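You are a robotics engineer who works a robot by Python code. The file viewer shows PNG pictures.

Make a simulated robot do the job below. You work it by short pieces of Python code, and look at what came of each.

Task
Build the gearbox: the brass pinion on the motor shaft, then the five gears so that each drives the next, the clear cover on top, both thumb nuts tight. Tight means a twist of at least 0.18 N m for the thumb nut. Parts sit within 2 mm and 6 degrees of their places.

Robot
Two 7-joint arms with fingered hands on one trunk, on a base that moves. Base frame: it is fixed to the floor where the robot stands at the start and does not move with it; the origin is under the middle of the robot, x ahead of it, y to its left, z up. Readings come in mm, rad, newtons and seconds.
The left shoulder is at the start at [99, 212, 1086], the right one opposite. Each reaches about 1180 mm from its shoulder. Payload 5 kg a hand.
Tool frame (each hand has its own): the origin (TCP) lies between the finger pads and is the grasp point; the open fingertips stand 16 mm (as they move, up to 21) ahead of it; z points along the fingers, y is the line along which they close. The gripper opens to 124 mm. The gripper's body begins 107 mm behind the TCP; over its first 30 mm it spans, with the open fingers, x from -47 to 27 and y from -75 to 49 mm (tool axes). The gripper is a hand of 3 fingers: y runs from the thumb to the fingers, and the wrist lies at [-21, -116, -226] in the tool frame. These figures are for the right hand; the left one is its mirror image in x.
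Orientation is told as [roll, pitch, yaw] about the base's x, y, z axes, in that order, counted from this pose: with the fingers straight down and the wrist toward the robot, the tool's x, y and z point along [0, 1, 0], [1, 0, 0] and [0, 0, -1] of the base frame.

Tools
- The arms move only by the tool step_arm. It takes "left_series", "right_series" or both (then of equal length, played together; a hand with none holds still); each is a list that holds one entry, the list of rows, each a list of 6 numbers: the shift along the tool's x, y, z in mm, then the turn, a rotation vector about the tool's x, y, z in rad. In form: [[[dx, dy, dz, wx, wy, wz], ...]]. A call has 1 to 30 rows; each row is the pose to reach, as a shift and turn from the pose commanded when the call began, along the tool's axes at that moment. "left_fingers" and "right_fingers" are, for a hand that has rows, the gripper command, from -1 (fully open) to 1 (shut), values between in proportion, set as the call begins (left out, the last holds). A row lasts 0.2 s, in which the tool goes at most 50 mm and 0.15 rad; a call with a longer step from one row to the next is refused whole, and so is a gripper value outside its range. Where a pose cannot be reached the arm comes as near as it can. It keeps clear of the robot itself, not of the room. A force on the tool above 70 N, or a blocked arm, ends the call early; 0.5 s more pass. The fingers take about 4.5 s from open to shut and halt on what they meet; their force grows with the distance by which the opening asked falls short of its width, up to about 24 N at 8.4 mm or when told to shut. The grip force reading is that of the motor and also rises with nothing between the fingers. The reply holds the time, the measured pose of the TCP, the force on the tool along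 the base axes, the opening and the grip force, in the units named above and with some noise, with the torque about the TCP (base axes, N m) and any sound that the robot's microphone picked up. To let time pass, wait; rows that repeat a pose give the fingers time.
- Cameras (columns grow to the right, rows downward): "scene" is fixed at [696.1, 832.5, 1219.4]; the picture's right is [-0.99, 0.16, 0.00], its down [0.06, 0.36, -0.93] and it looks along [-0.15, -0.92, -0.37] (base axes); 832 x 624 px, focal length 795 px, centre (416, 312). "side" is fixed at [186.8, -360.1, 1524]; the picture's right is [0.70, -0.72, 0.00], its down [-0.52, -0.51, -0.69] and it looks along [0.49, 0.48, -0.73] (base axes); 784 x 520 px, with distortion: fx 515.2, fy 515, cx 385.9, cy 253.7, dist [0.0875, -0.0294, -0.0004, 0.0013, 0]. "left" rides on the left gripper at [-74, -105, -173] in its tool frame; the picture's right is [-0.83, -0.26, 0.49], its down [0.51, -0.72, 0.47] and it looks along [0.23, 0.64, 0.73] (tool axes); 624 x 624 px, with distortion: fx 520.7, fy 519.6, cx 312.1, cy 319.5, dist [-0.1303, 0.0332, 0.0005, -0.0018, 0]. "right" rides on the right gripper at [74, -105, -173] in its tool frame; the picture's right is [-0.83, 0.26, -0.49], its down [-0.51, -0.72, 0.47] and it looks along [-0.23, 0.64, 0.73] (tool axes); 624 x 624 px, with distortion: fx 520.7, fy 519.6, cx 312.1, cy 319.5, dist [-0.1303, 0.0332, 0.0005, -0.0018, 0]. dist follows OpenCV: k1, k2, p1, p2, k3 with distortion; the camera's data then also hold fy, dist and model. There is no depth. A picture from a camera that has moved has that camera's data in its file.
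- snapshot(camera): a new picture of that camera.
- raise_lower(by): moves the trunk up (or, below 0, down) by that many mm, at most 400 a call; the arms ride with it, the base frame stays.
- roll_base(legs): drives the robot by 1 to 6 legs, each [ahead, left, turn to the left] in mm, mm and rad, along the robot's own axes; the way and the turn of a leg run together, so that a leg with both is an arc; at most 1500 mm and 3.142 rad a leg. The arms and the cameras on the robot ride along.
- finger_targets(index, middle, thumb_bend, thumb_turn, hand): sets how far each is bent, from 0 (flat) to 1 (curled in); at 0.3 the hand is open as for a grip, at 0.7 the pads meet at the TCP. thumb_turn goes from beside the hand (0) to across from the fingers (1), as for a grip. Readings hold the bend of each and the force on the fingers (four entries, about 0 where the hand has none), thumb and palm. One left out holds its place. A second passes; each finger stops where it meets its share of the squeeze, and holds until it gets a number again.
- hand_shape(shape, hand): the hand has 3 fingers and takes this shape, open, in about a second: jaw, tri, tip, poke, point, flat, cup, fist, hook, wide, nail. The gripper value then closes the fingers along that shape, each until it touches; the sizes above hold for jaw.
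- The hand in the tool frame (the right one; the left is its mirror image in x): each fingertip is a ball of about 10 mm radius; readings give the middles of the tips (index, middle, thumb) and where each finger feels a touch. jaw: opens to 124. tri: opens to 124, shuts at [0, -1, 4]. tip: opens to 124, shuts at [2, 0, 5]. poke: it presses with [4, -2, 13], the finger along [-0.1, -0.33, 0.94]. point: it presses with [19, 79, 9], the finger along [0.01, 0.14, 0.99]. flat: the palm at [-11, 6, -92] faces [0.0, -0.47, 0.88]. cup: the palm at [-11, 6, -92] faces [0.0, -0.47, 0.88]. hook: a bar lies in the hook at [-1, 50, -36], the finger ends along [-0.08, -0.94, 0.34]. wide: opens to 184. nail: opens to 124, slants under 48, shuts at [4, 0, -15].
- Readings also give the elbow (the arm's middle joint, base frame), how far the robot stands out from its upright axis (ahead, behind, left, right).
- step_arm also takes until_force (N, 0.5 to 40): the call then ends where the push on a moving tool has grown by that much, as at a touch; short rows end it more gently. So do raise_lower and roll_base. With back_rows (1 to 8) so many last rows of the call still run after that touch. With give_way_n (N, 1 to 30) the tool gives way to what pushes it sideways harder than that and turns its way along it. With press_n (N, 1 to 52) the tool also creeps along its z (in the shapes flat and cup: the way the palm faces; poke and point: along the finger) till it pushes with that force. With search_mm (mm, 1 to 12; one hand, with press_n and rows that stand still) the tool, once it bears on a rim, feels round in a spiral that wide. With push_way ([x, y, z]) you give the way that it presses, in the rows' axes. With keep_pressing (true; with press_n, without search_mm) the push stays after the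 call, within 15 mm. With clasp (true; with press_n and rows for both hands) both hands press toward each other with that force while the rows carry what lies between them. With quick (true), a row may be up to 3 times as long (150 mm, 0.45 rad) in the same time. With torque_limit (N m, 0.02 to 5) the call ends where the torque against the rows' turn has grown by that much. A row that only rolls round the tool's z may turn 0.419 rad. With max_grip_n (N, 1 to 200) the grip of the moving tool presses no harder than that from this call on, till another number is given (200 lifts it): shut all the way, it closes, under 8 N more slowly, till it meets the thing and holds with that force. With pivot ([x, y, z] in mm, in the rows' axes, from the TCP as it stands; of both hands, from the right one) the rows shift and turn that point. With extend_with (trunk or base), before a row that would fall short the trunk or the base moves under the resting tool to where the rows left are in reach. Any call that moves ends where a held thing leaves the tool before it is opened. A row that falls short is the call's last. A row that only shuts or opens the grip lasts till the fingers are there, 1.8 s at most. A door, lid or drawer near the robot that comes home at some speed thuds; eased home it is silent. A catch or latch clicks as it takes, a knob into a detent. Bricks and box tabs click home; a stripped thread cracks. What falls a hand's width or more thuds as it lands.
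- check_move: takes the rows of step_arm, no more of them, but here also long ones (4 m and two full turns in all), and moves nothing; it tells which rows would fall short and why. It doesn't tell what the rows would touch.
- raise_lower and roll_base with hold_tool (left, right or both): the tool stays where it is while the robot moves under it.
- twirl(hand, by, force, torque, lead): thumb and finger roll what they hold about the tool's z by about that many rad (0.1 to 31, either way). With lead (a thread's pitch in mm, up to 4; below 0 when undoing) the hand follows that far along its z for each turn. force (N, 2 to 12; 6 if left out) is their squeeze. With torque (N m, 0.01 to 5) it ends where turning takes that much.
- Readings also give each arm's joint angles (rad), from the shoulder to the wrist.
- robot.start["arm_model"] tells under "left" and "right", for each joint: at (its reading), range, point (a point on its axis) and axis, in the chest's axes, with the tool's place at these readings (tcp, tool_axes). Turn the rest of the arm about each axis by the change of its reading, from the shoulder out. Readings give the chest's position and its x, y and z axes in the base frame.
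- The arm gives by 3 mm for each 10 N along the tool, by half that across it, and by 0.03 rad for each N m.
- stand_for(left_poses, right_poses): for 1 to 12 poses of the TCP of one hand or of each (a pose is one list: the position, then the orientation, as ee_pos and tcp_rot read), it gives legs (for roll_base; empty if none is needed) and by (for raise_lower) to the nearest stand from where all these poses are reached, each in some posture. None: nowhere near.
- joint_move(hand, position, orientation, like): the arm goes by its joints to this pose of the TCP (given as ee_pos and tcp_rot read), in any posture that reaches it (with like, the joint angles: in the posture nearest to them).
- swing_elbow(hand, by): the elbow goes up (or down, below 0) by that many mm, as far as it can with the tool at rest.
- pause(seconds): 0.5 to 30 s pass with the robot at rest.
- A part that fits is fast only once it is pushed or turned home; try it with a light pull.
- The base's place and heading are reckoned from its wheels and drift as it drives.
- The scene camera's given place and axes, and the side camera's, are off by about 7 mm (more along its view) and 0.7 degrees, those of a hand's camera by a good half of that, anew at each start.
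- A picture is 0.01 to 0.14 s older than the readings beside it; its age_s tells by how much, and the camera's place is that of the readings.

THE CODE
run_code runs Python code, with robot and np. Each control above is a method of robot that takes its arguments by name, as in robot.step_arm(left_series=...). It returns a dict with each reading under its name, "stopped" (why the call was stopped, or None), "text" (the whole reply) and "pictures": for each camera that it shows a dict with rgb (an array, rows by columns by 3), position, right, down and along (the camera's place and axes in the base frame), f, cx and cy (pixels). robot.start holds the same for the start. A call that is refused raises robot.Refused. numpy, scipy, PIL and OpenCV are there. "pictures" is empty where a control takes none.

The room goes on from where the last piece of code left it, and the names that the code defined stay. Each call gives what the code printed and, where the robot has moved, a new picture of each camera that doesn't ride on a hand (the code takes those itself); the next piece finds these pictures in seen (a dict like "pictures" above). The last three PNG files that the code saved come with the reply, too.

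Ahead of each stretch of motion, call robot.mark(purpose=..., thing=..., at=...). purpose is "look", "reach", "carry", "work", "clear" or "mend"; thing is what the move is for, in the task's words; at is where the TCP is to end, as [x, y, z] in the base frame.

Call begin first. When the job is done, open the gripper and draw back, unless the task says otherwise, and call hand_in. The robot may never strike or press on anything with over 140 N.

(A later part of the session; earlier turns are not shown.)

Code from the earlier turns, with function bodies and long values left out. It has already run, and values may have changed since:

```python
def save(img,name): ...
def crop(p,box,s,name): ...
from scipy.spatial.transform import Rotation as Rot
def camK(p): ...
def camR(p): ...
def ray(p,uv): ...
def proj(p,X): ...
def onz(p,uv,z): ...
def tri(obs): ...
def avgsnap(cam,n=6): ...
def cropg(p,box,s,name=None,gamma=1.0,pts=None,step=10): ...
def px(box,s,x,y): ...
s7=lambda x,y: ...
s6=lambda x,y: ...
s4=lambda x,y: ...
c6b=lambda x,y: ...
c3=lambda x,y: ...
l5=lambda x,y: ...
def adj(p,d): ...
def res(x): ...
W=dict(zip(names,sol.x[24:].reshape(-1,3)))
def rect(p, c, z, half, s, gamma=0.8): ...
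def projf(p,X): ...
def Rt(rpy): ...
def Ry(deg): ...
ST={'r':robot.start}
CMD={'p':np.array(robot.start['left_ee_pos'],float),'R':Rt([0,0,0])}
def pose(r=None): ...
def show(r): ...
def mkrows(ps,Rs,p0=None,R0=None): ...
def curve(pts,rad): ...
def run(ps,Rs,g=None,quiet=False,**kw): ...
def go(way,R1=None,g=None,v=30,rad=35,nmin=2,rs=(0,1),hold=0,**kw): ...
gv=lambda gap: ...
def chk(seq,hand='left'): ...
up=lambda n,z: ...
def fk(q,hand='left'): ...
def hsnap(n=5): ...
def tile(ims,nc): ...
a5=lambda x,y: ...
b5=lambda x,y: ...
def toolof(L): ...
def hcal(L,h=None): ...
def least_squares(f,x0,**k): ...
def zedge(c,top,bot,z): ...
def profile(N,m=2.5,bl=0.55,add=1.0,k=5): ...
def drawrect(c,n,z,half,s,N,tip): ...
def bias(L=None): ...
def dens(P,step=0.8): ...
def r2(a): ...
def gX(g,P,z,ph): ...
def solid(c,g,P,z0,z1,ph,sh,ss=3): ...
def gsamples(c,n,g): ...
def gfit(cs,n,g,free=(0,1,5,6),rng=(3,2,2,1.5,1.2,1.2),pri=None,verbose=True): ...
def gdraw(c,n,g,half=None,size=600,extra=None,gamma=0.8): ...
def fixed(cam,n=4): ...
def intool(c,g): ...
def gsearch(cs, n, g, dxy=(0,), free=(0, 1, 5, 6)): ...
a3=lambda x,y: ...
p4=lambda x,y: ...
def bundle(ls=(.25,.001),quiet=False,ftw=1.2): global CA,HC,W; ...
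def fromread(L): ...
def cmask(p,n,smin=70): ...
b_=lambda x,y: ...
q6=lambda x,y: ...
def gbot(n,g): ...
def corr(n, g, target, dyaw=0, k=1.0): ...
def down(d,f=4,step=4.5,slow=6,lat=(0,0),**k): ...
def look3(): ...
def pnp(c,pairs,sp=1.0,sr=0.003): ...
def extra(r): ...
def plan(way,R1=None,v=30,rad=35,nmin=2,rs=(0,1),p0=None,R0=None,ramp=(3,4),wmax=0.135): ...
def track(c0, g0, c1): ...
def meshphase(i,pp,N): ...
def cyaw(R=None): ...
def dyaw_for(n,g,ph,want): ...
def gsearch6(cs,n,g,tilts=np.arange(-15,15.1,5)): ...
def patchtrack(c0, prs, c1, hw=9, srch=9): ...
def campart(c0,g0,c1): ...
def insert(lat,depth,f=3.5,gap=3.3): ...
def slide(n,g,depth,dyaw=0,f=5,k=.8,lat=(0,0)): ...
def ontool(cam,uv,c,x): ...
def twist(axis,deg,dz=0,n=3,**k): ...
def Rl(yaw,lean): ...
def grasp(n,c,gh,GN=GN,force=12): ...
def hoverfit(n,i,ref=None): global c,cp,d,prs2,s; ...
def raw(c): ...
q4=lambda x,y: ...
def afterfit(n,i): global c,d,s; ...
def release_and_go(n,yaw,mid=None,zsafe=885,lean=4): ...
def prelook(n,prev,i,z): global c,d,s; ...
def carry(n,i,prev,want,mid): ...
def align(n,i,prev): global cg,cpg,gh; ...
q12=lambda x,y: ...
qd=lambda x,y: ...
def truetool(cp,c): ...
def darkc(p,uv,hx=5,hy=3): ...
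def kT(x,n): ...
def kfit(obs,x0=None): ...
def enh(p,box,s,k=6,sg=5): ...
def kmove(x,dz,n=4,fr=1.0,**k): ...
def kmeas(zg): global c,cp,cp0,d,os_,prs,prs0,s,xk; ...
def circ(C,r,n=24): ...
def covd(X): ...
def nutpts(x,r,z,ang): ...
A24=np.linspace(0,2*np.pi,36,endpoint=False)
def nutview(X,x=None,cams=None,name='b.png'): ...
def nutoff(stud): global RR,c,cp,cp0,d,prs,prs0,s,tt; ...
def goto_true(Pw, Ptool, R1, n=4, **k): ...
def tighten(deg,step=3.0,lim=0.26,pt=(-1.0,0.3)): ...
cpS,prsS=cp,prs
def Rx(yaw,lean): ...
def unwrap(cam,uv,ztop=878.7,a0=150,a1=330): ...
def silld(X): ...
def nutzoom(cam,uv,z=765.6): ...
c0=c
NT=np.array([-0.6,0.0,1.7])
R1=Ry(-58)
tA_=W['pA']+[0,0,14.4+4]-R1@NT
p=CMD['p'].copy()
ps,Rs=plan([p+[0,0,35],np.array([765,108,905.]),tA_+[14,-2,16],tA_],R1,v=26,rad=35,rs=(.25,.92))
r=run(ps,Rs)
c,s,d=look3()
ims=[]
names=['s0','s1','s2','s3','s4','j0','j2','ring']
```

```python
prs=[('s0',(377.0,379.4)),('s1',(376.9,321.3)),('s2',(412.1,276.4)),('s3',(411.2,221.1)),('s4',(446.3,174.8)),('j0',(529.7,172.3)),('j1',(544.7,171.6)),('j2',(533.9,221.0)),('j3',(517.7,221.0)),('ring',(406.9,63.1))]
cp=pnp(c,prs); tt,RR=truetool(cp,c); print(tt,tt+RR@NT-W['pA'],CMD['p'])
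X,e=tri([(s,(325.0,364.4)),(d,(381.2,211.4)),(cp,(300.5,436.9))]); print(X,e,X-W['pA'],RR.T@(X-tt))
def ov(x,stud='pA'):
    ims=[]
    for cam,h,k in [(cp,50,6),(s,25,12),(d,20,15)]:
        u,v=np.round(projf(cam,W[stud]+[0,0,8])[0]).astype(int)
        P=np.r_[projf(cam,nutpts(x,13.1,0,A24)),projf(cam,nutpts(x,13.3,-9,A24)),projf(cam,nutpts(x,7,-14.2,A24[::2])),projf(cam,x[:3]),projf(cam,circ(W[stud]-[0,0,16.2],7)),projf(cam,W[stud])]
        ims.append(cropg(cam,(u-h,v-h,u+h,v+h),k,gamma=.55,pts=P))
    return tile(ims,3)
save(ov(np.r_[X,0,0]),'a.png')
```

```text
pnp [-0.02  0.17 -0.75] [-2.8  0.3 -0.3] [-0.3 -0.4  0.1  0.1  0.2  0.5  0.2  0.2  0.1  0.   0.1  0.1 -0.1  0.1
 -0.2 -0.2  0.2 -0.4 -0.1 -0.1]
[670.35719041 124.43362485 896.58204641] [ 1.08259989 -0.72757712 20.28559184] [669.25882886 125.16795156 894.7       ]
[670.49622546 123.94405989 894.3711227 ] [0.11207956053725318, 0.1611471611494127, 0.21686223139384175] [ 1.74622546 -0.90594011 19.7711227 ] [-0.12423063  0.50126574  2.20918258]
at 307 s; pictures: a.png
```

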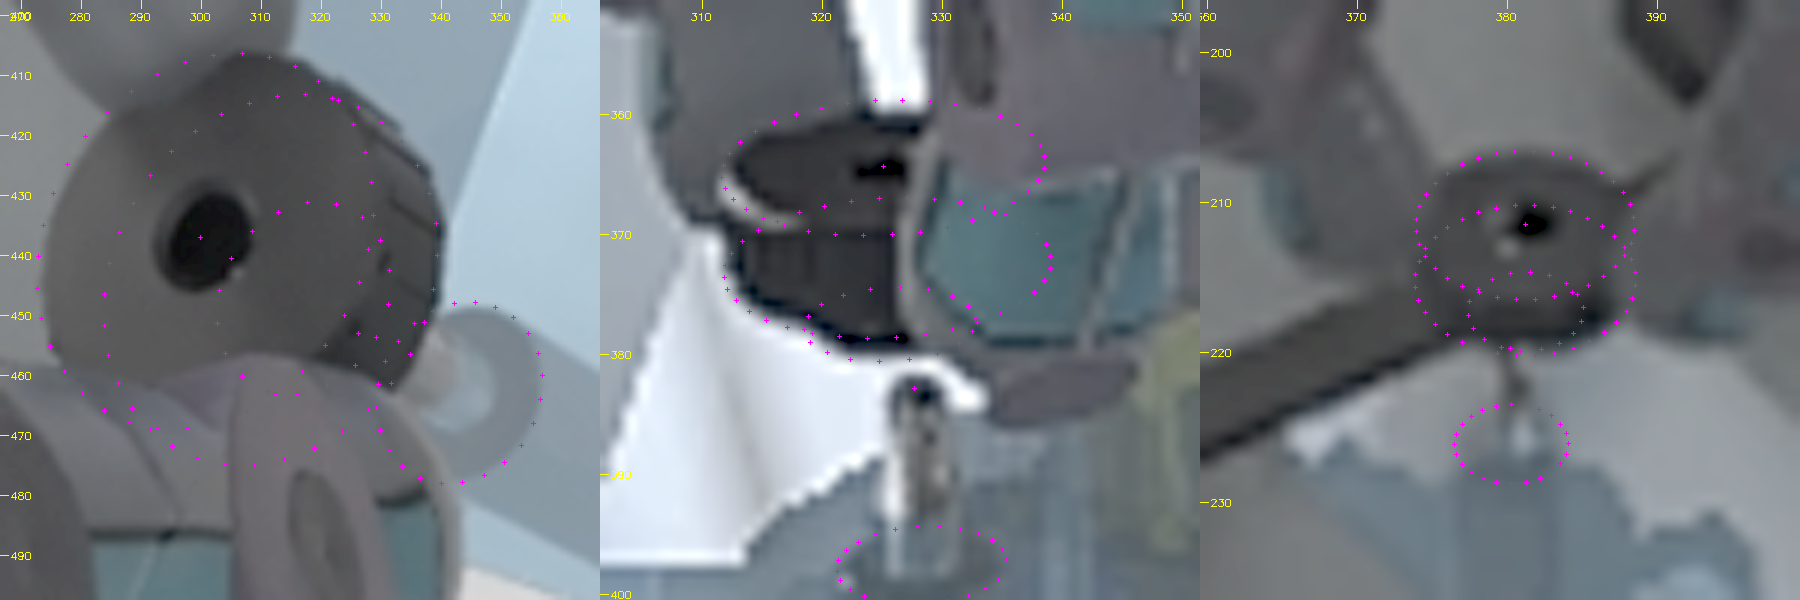

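```python
NT=np.array([-0.3,0.3,2.2])
p=CMD['p'].copy()
r=run([p+[-.6,.25,-.8],p+[-1.15,.5,-2.3],p+[-1.15,.5,-3.3]],[CMD['R']]*3,until_force=2.5)
o=nutoff('pA')
if np.abs(o[:2]).max()<0.65:
    p=CMD['p'].copy(); zs=np.arange(1,12)*1.0
    r=run([p+[0,0,-z] for z in zs],[CMD['R']]*len(zs),until_force=2.5); extra(r)
    o=nutoff('pA')
save(ov(np.r_[tt+RR@NT,0,0]),'a.png')
```

```text
t 308.0 stop None pos [668.8, 123.7, 892.2] rot [ -0.46   0.34 -58.5 ] F [0.7, 0.6, 0.4] T [-0.02, -0.02, -0.02] gap 23.0 grip 9.2 ff [7.8, 0.0, 0.0, 0.1, 7.7, 0.0] tips [[-2.4, 20.8, 4.6], [12.9, -4.1, -70.2], [-0.2, -19.6, 3.0]]
tracked ['s0', 's1', 's2', 's3', 's4', 'j0', 'j1', 'j2', 'j3', 'ring']
pnp [0.15 0.55 0.02] [-1.9 -0.3 -0.1] [-0.6 -0.4  0.1  0.2  0.4  0.5  0.1  0.1  0.1 -0.   0.2 -0.1 -0.1 -0.1
 -0.3 -0.2  0.2 -0.2 -0.2 -0. ]
off [ 0.6  -0.85 15.51]
at 308 s; pictures: scene, side, a.png
```

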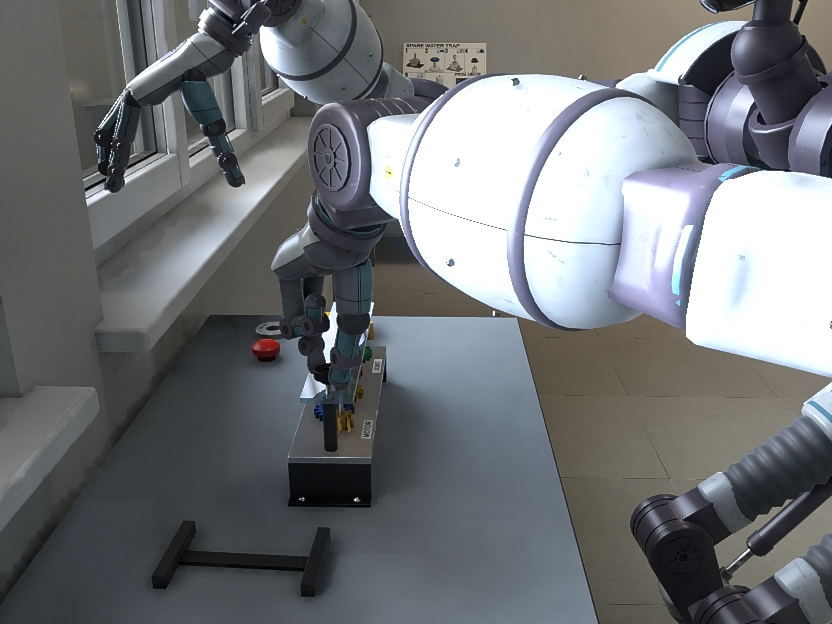

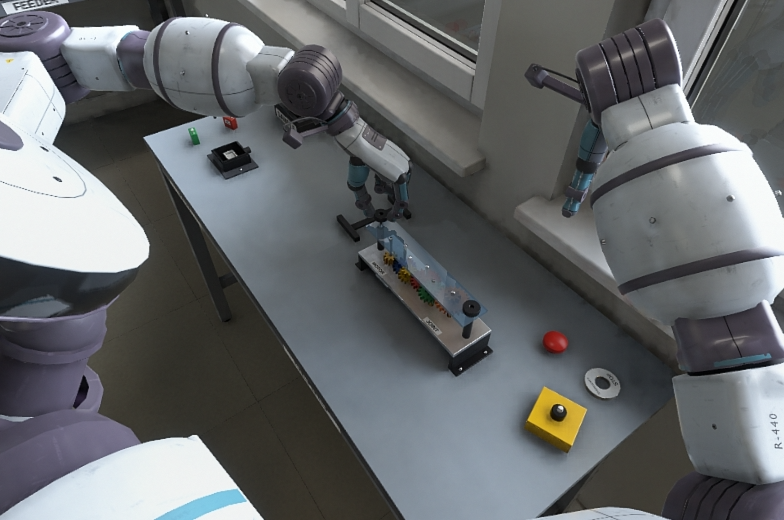

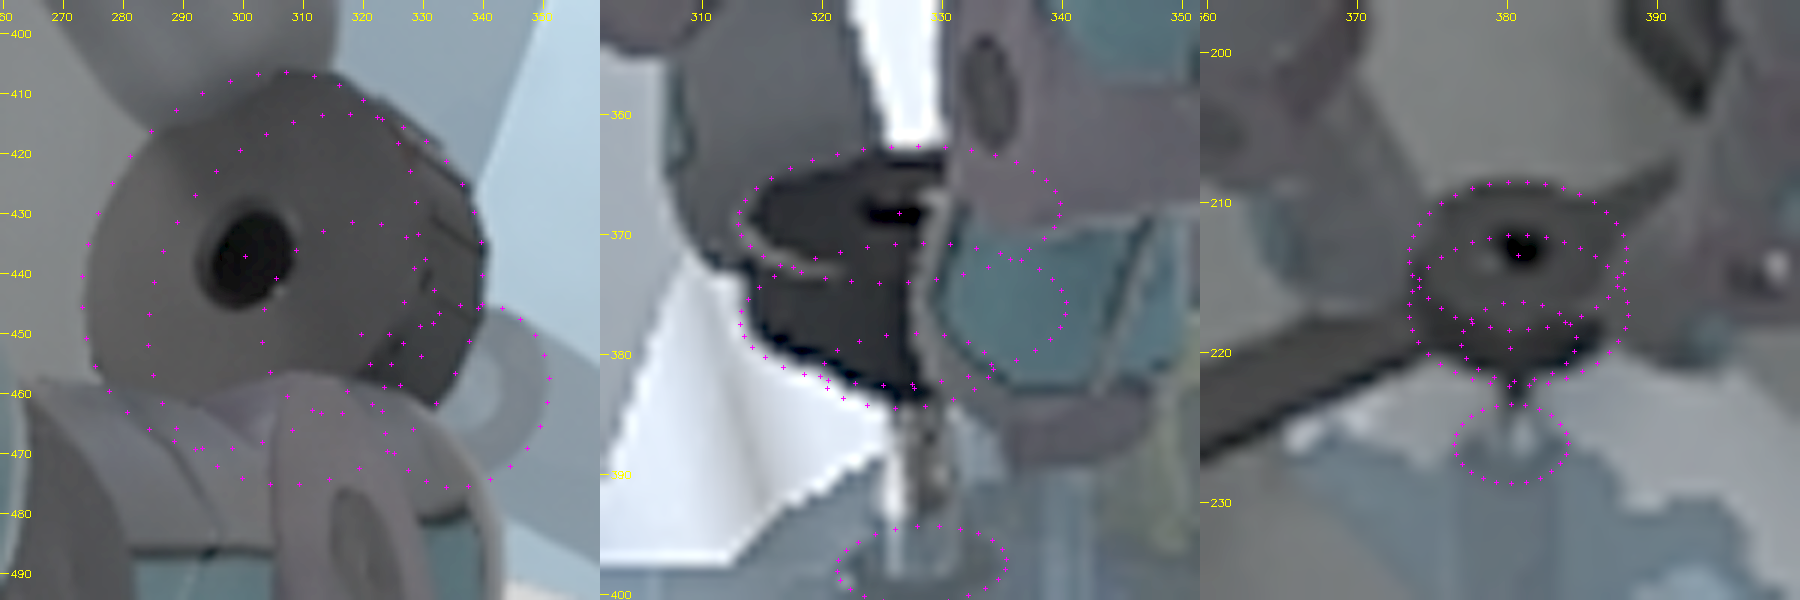

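```python
p=CMD['p'].copy()+[-.3,.45,0]; zs=np.r_[.3,np.arange(1,12)*1.0]
r=run([p+[0,0,-z] for z in zs],[CMD['R']]*len(zs),until_force=2.5); extra(r)
o=nutoff('pA')
save(ov(np.r_[tt+RR@NT,0,0]),'a.png')
```

```text
t 310.5 stop stopped in row 10 (left hand): the force on the tool changed by as much as was asked; the commanded pose now lies on the row's line, as far along as the tool got pos [667.8, 124.5, 884.0] rot [ -0.23   0.23 -58.5 ] F [-0.1, 0.2, 0.8] T [-0.01, -0.04, 0.0] gap 22.8 grip 8.8 ff [8.0, 0.0, 0.0, 0.0, 7.8, 0.1] tips [[-2.4, 20.8, 4.6], [12.9, -4.1, -70.2], [-0.2, -19.6, 3.0]]
["stopped in row 10 (left hand): the force on the tool changed by as much as was asked; the commanded pose now lies on the row's line, as far along as the tool got"]
tracked ['s0', 's1', 's2', 's3', 's4', 'j0', 'j1', 'j2', 'j3', 'ring']
pnp [ 0.04  0.71 -0.88] [-1.8 -0.2 -3.5] [-0.8 -0.6  0.4  0.4  0.3  0.6  0.2  0.2  0.1 -0.   0.1  0.2 -0.1  0.1
 -0.2 -0.2  0.3 -0.4 -0.2 -0.3]
off [ 0.24 -0.23  7.87]
at 311 s; pictures: scene, side, a.png
```

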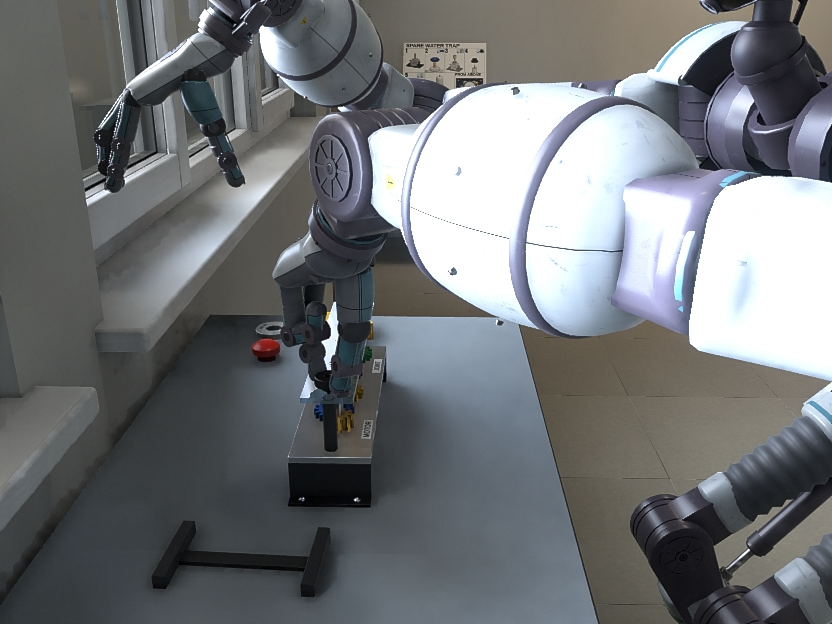

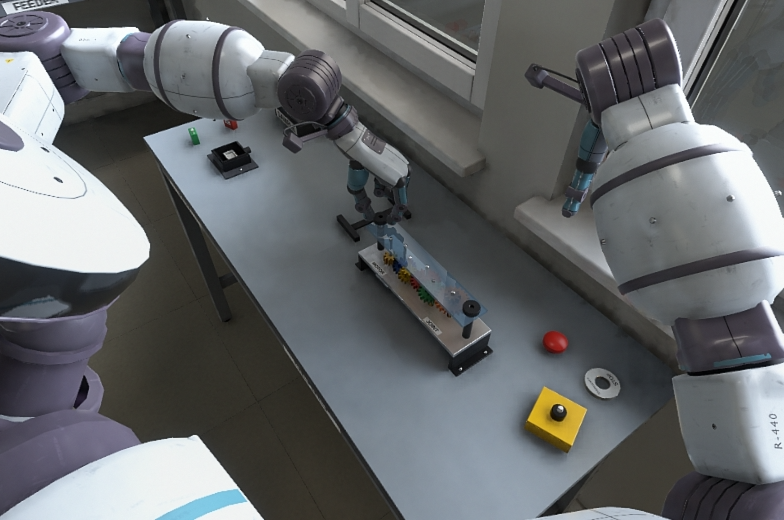

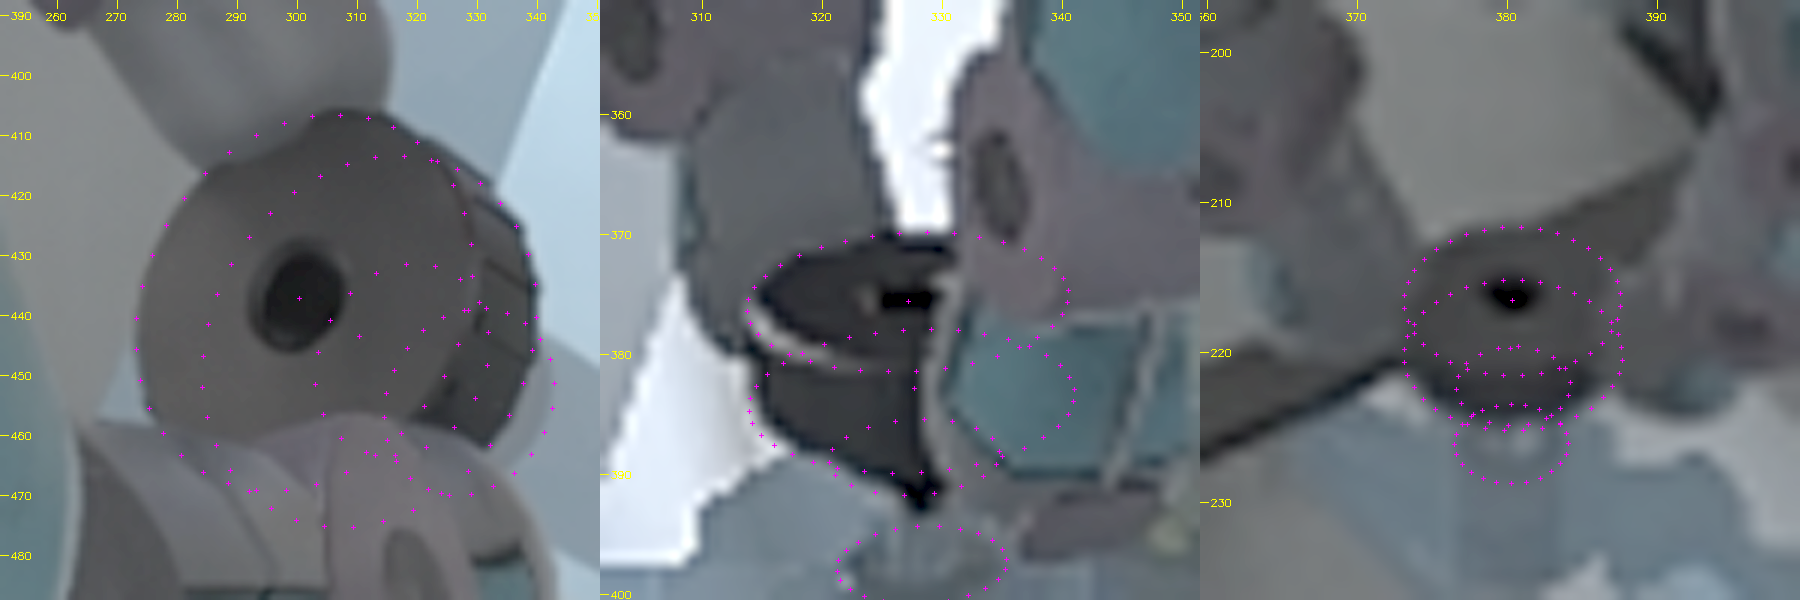

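```python
robot.mark(purpose='work',thing='thumb nut',at=[668,124.6,880.7])
r=robot.twirl(hand='left',by=19,force=8,torque=0.08,lead=1.1); ST['r']=r; CMD['p'],CMD['R']=pose(r); show(r); extra(r); print(r['left_elbow'])
o=nutoff('pA')
save(ov(np.r_[W['pA']+[0,0,4.1],0,0]),'a.png')
```

```text
t 360.1 stop the twist at the wrist rose to the torque asked for pos [667.5, 125.0, 880.8] rot [ -0.23   0.23 -58.5 ] F [-0.2, -0.2, 0.1] T [0.0, 0.0, 0.02] gap 21.9 grip 0.0 ff [0.1, 0.1, 0.0, 0.0, 0.0, 0.0] tips [[-10.6, 22.9, 4.9], [12.8, -3.9, -60.9], [9.6, -20.9, 4.4]]
['fingers rolled: 17.471', 'strokes: 25', 'stopped: the twist at the wrist rose to the torque asked for']
[381.2, 600.2, 1103.8]
tracked ['s0', 's1', 's2', 's3', 's4', 'j0', 'j1', 'j2', 'j3', 'ring']
pnp [ 0.42  0.8  -1.28] [-2.3 -0.8 -1.3] [-0.9 -0.7  0.6  0.3  0.4  0.7  0.1  0.3  0.1  0.   0.3  0.  -0.2 -0.
 -0.4 -0.1  0.3 -0.3 -0.2 -0.2]
off [0.   0.16 5.01]
at 360 s; pictures: scene, side, a.png
```

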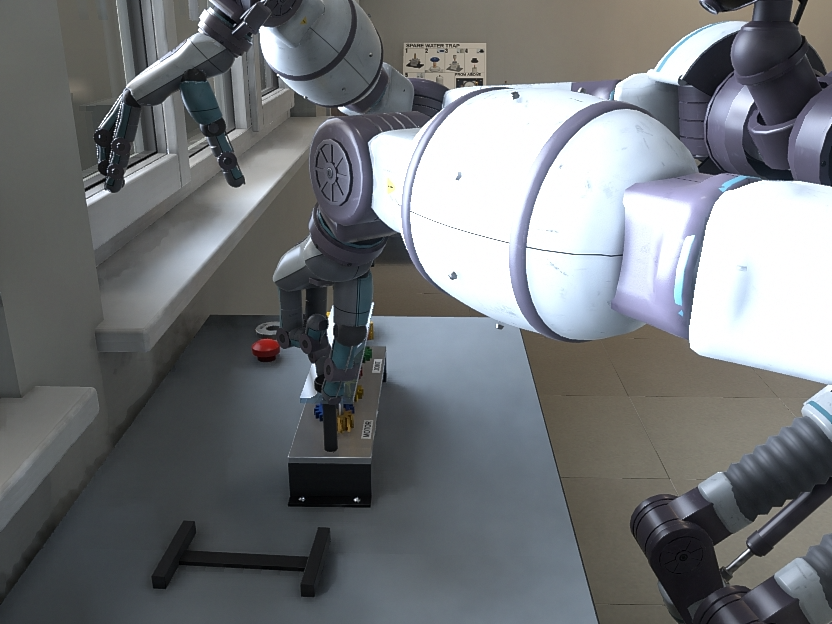

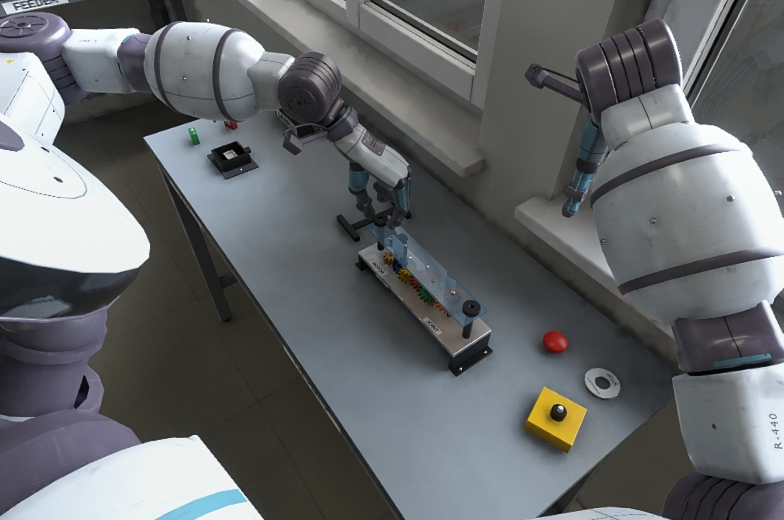

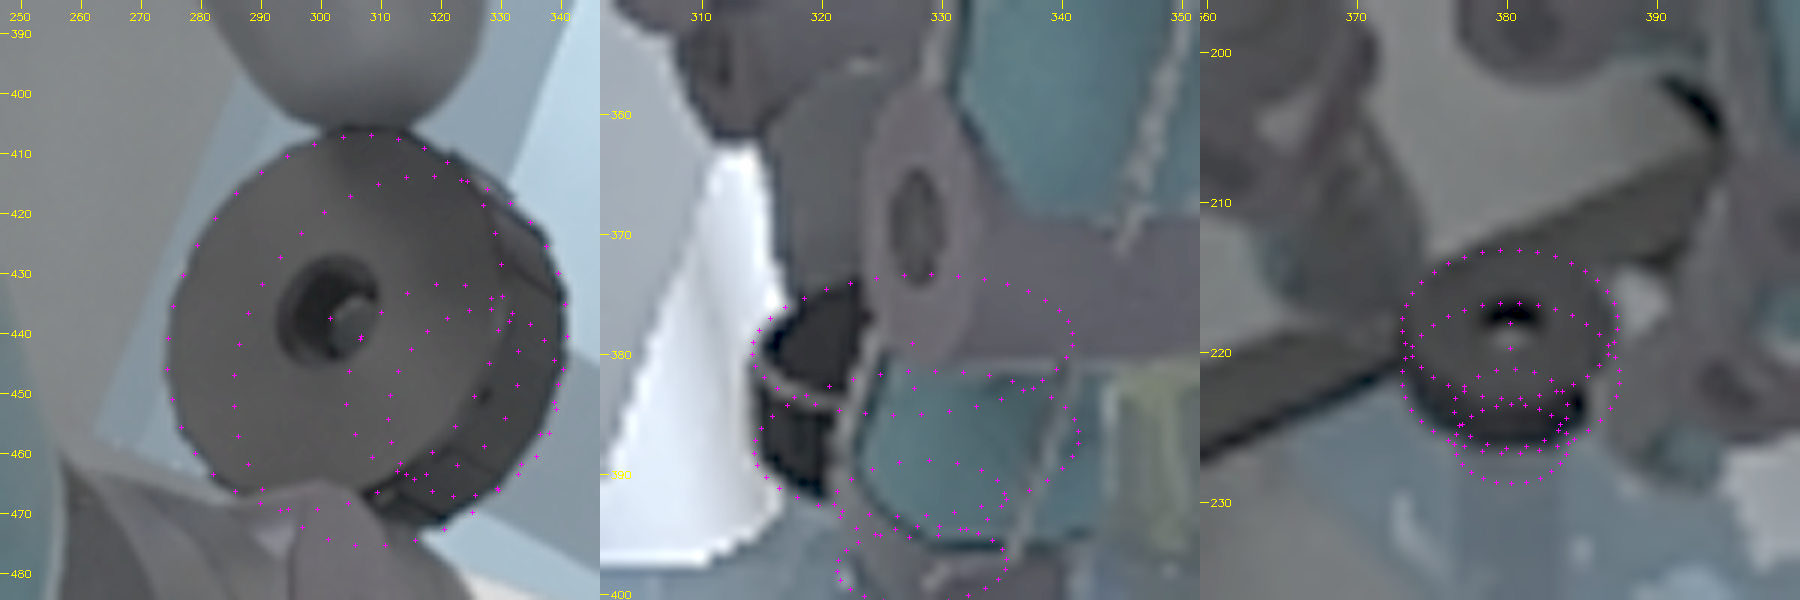

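```python
robot.mark(purpose='reach',thing='thumb nut',at=[668,124.8,881])
p=CMD['p'].copy()
r=run([p+[0,0,z] for z in (1,5,13,19,21)],[CMD['R']]*5,g=gv(42),quiet=True)
r=robot.hand_shape(shape='tri',hand='left'); ST['r']=r; show(r)
R1=Rx(-50,-2.7); w=Rot.from_matrix(CMD['R'].T@R1).as_rotvec(); a=(1-np.cos(np.pi*np.arange(1,11)/10))/2
r=run([CMD['p']+[0,0,-17*q] for q in a],[CMD['R']@Rot.from_rotvec(w*q).as_matrix() for q in a],g=gv(42)); extra(r)
o=nutoff('pA'); print(RR.T@(W['pA']+[0,0,4.1]-tt))
save(c['rgb'],'a.png')
```

```text
t 362.9 stop None pos [668.1, 123.5, 903.2] rot [ -0.4    0.23 -58.5 ] F [0.6, -0.2, 0.0] T [-0.01, 0.0, 0.02] gap 113.8 grip 0.1 ff [0.0, 0.0, 0.1, 0.1, 0.1, 0.0] tips [[-11.7, 68.2, 4.5], [13.5, 62.3, 5.9], [0.1, -71.2, 2.6]]
t 365.5 stop None pos [668.8, 124.9, 886.8] rot [ -0.11  -2.58 -49.85] F [0.5, 0.1, -0.8] T [0.02, 0.01, 0.05] gap 42.5 grip 0.1 ff [0.0, 0.0, 0.1, 0.1, 0.0, 0.0] tips [[-11.5, 31.2, 5.7], [12.2, 30.6, 4.7], [-0.3, -31.7, 2.6]]
[]
tracked ['s2', 'j0', 'j1', 'j2', 'j3', 'ring']
pnp [ 0.75  0.18 -0.28] [-2.3  0.1 -0.7] [ 0.1  0.3  0.4  0.3 -0.3 -0.2 -0.5 -0.2  0.2 -0.2  0.2 -0. ]
off [0.97 0.45 9.61]
[-1.31559058 -0.23569464  7.69619879]
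at 366 s; pictures: scene, side, a.png
```

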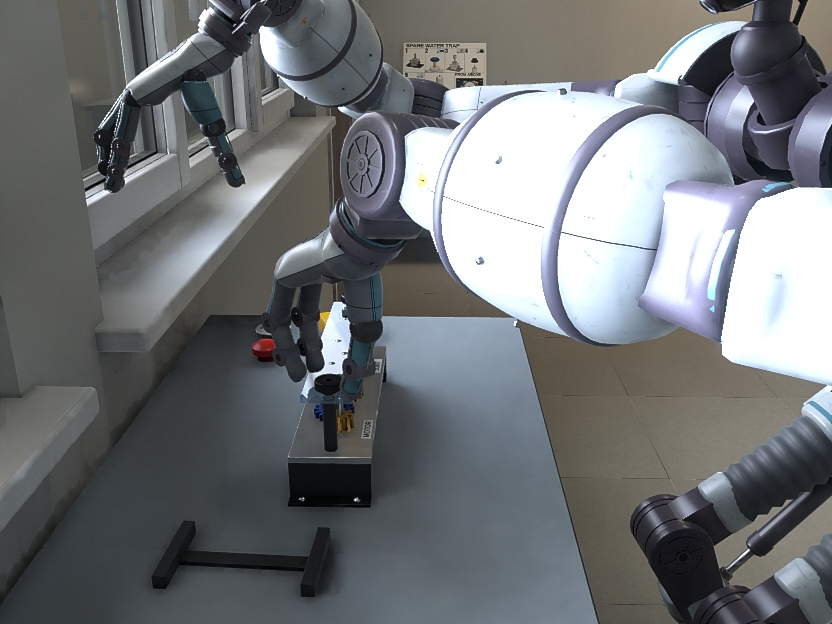

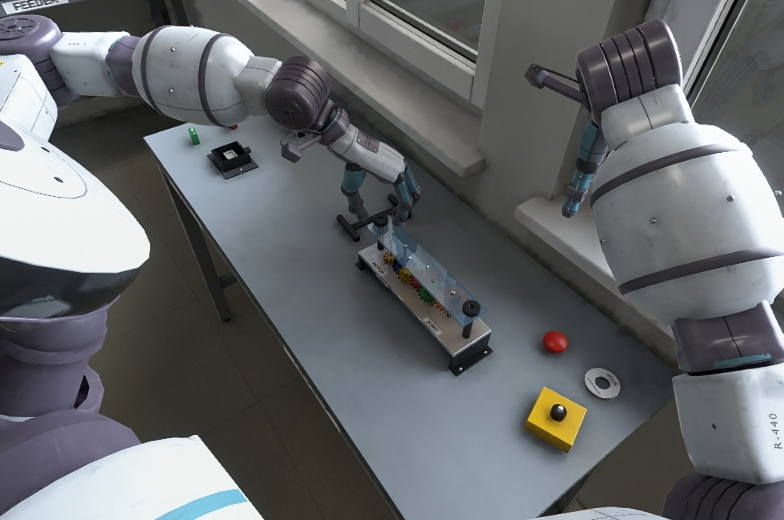

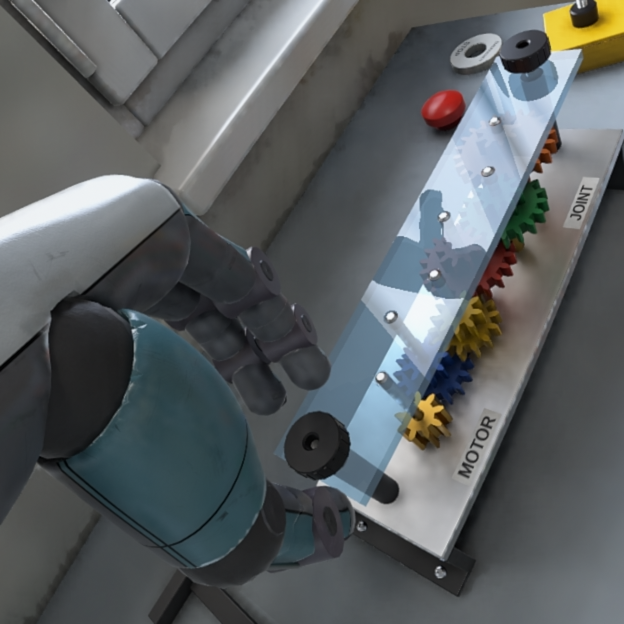

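```python
NT=np.array([0.2,1.5,2.5])
dl=W['pA']+[0,0,4.1]-(tt+RR@NT); print(dl)
p=CMD['p'].copy(); dl=dl*[.8,.8,1]+[0,0,.6]
r=run([p+dl*a for a in (.25,.75,1)],[CMD['R']]*3,g=gv(31),until_force=3)
o=nutoff('pA'); q=RR.T@(W['pA']+[0,0,4.1]-tt); print(q)
if np.abs(q-NT)[:2].max()<1.3 and abs(q[2]-NT[2])<0.8:
    robot.mark(purpose='work',thing='thumb nut',at=[float(v) for v in CMD['p']])
    cA_=c
    r=run([CMD['p']]*7,[CMD['R']]*7,g=1,max_grip_n=200); extra(r); print(r.get('left_touch'))
    cB_,s,d=look3()
    nutview(W['pA']+[0,0,4],None,[(cB_,50,6),(s,35,9),(d,25,12)])
```

```text
[-2.13034811  0.15171955 -5.2677064 ]
t 366.6 stop None pos [666.5, 127.0, 881.3] rot [  0.    -2.58 -49.85] F [-0.5, 0.5, -0.2] T [-0.02, -0.04, 0.04] gap 31.9 grip 0.0 ff [0.1, 0.0, 0.0, 0.0, 0.0, 0.0] tips [[-11.8, 25.9, 4.5], [11.7, 25.8, 4.9], [0.0, -26.0, 4.1]]
tracked ['s2', 'j0', 'j1', 'j2', 'j3', 'ring']
pnp [ 1.01  1.03 -0.91] [-3.  -0.6 -0.6] [ 0.1  0.5  0.5  0.4 -0.5 -0.4 -0.7 -0.2  0.3 -0.2  0.3 -0.2]
off [0.26 0.25 4.96]
[-0.15771371  1.48695671  3.35728845]
at 367 s; pictures: scene, side
```

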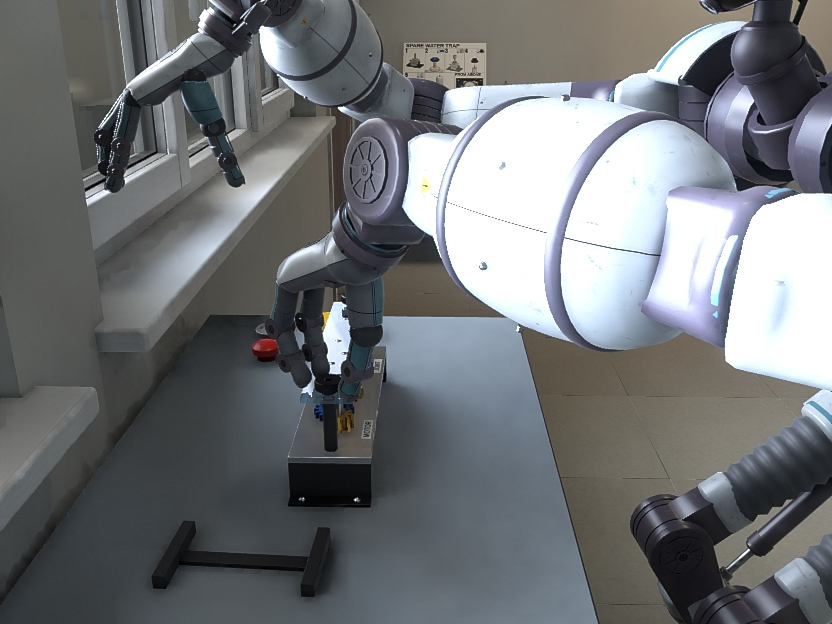

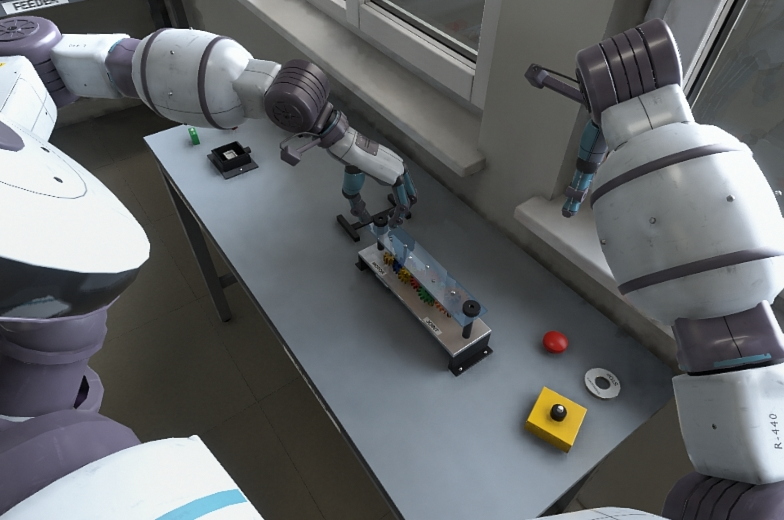

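```python
p=CMD['p']+[0,0,-.6]
robot.mark(purpose='work',thing='thumb nut',at=[float(v) for v in p])
cA_=c
r=run([p]*7,[CMD['R']]*7,g=1,max_grip_n=200); extra(r); print(r.get('left_touch'))
cB_,s,d=look3()
nutview(W['pA']+[0,0,4],None,[(cB_,50,6),(s,35,9),(d,25,12)])
```

```text
t 369.0 stop None pos [667.3, 125.3, 881.2] rot [  0.    -2.58 -49.85] F [0.9, 1.5, -0.4] T [-0.01, -0.02, -0.01] gap 17.1 grip 24.4 ff [10.1, 11.3, 0.0, 0.0, 21.0, 0.0] tips [[-13.4, 17.2, 5.1], [12.0, 18.1, 5.0], [-0.2, -19.1, 3.1]]
[]
[[-9.4, 10.8, 4.3], [8.4, 12.6, 3.3], [-1.6, -11.1, 3.3]]
at 369 s; pictures: scene, side, b.png
```

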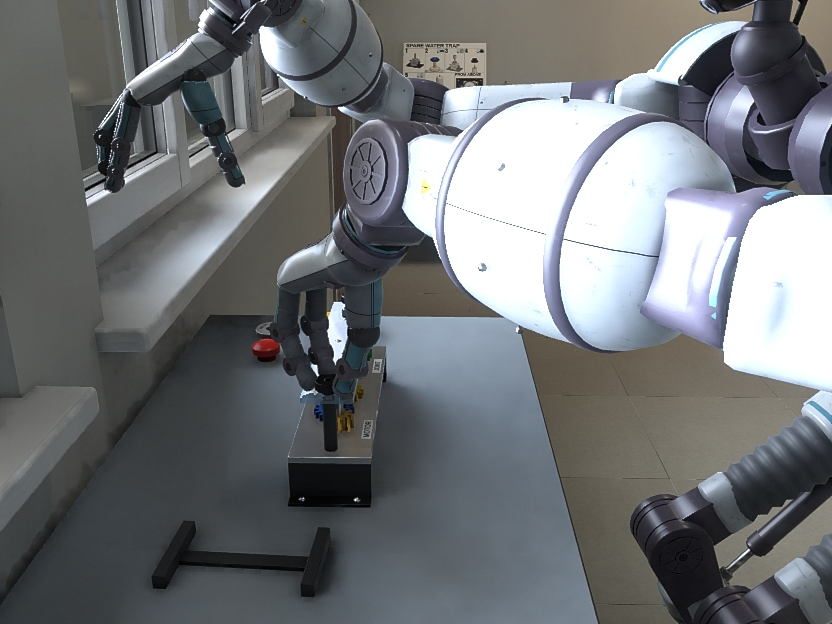

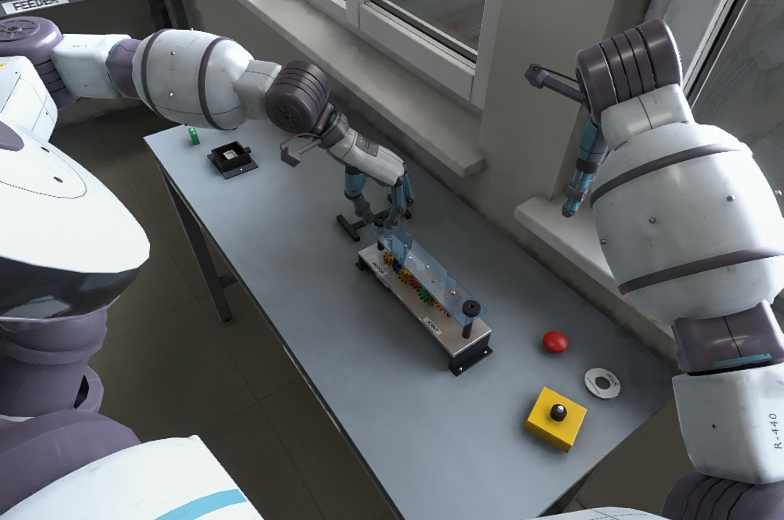

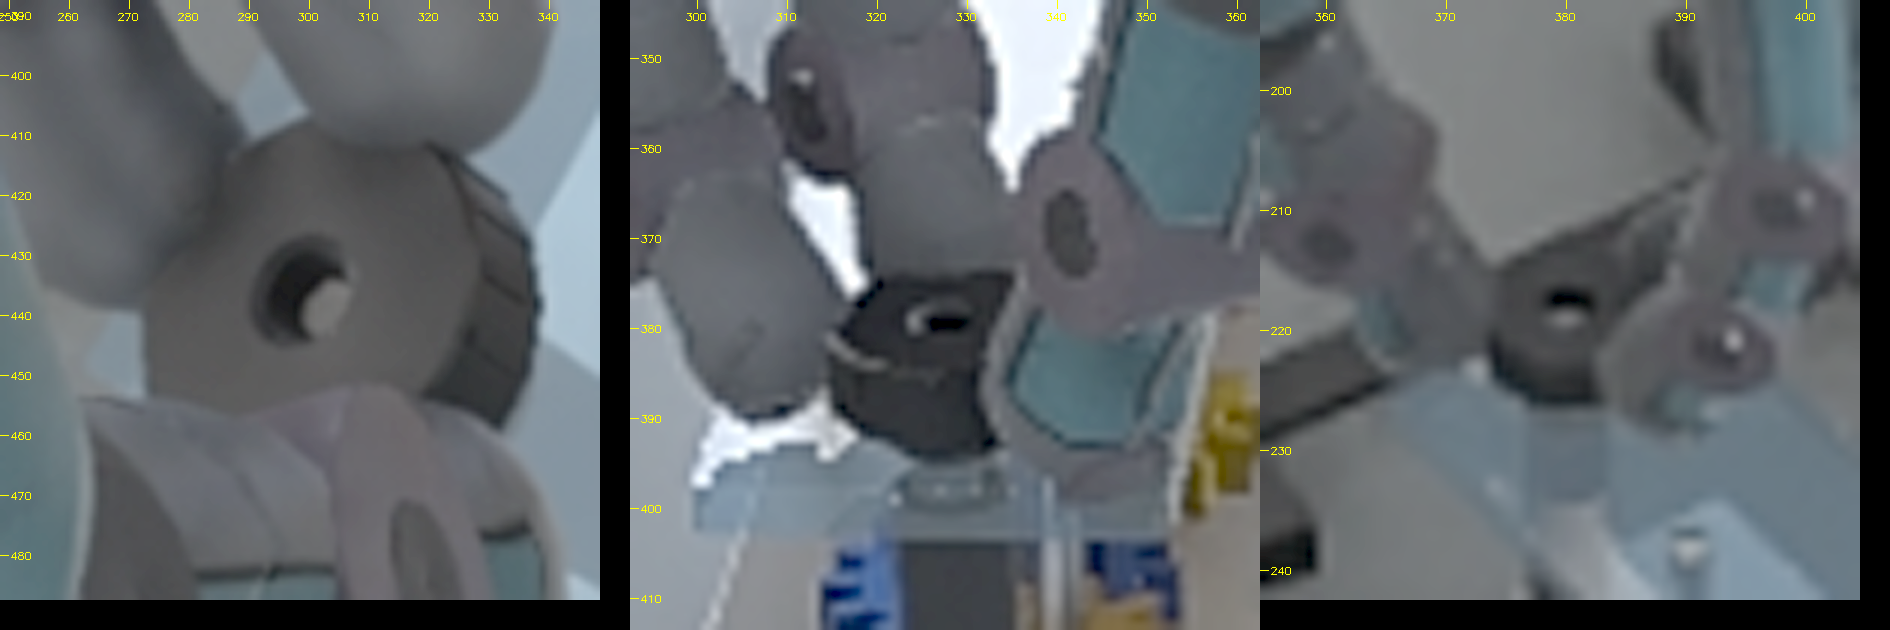

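```python
r=tighten(45,step=3,lim=0.28,pt=(0,1.5)); print(r['left_elbow'])
c,s,d=look3()
save(tile([cropg(q,(255,385,355,485),6,gamma=.5) for q in (cB_,c)],2),'a.png')
```

```text
t 374.7 stop stopped in row 14 (left hand): the torque grew by the amount asked; the commanded pose is now the measured one pos [668.0, 125.1, 879.8] rot [  0.    -2.86 -87.61] F [-0.4, -1.1, 0.0] T [-0.04, 0.04, 0.23] gap 18.2 grip 23.9 ff [11.2, 17.8, 0.1, 0.0, 22.9, 0.0] tips [[-12.8, 17.9, 4.4], [13.2, 16.8, 4.5], [-0.2, -19.1, 3.1]]
['stopped in row 14 (left hand): the torque grew by the amount asked; the commanded pose is now the measured one']
[[-7.6, 12.8, 5.1], [9.4, 12.6, 4.2], [1.4, -11.6, 3.0]]
[395.0, 588.3, 1079.7]
at 375 s; pictures: scene, side, a.png
```

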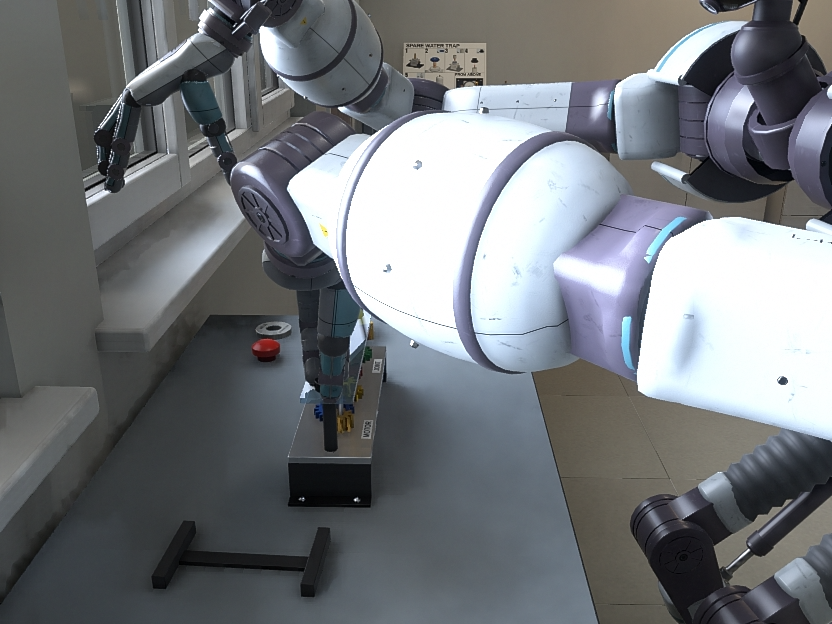

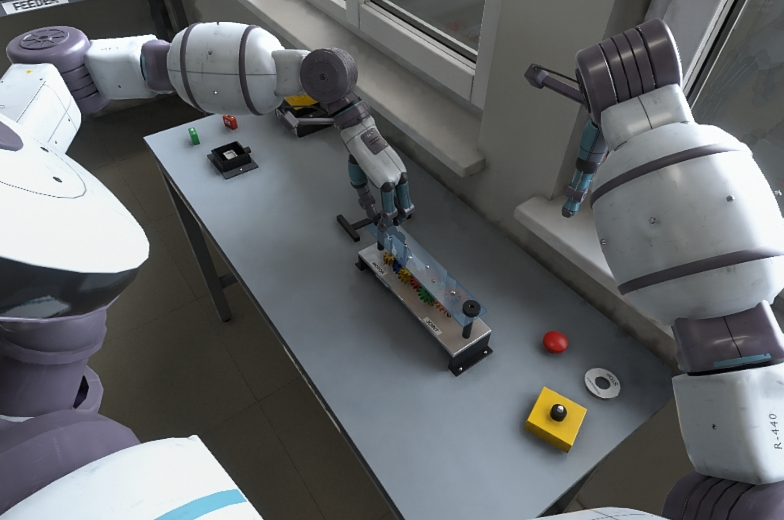

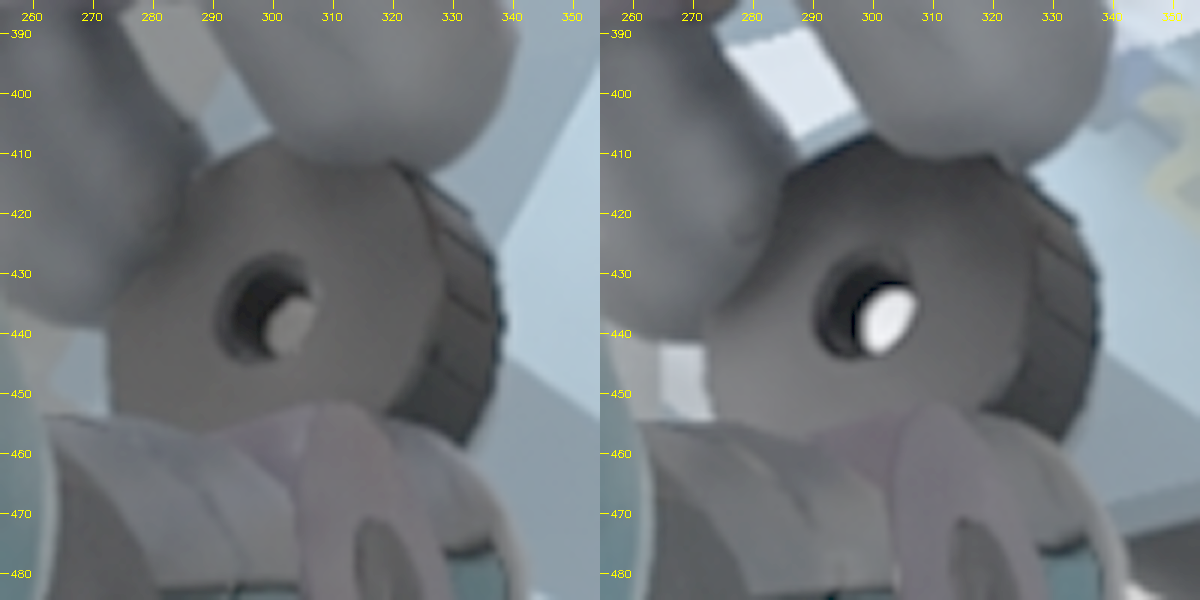

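```python
p=CMD['p'].copy()
robot.mark(purpose='clear',thing='thumb nut',at=[float(p[0]),float(p[1]),883])
r=run([p+[0,0,z] for z in (0,.2,.6,1.5,3)],[CMD['R']]*5,g=gv(38)); extra(r)
R1=Rx(-25,-2.7); tB2=W['pB']+[0,0,4.1]-R1@NT
robot.mark(purpose='reach',thing='thumb nut',at=[float(v) for v in tB2])
ps,Rs=plan([np.r_[p[:2],914.],np.r_[tB2[:2],914.],tB2+[-.8,0,5]],R1,v=32,rad=16)
for p_ in ps: print(p_.round(0),end=' ')
r=run(ps,Rs); extra(r); print(r['left_elbow'])
cp,prs=cpS,prsS
o=nutoff('pB'); print(RR.T@(W['pB']+[0,0,4.1]-tt))
save(ov(np.r_[W['pB']+[0,0,4.1],0,0],'pB'),'a.png')
```

```text
t 377.1 stop None pos [667.5, 126.1, 881.4] rot [-6.000e-02 -2.750e+00 -8.789e+01] F [-0.6, 0.0, 0.2] T [-0.04, -0.03, 0.02] gap 39.8 grip 0.0 ff [0.1, 0.0, 0.1, 0.0, 0.0, 0.1] tips [[-12.3, 28.7, 4.8], [12.1, 29.0, 5.2], [-0.3, -30.6, 2.7]]
[]
[668. 125. 887.] [668. 125. 900.] [666. 112. 914.] [661.  87. 914.] [656.  62. 914.] [652.  37. 914.] [647.  12. 914.] [643. -13. 914.] [638. -38. 914.] [634. -63. 914.] [629. -88. 914.] [ 625. -110.  912.] [ 623. -117.  899.] [ 623. -117.  889.] [ 623. -117.  886.] t 380.5 stop None pos [621.3, -116.7, 888.3] rot [ -0.17  -2.46 -25.73] F [-0.1, -0.1, 0.3] T [0.02, 0.0, -0.01] gap 39.7 grip 0.0 ff [0.1, 0.0, 0.0, 0.0, 0.0, 0.0] tips [[-12.3, 28.7, 4.8], [12.1, 29.0, 5.2], [-0.3, -30.6, 2.7]]
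[]
[536.0, 400.6, 1138.6]
tracked ['j0', 'j1', 'ring']
pnp [-0.53  0.92  0.63] [-0.2 -0.7  1.6] [ 0.1  1.  -0.2 -0.8 -0.  -0.2]
off [-1.73  1.97 10.53]
[-0.81727911  3.61646418  9.03588882]
at 380 s; pictures: scene, side, a.png
```

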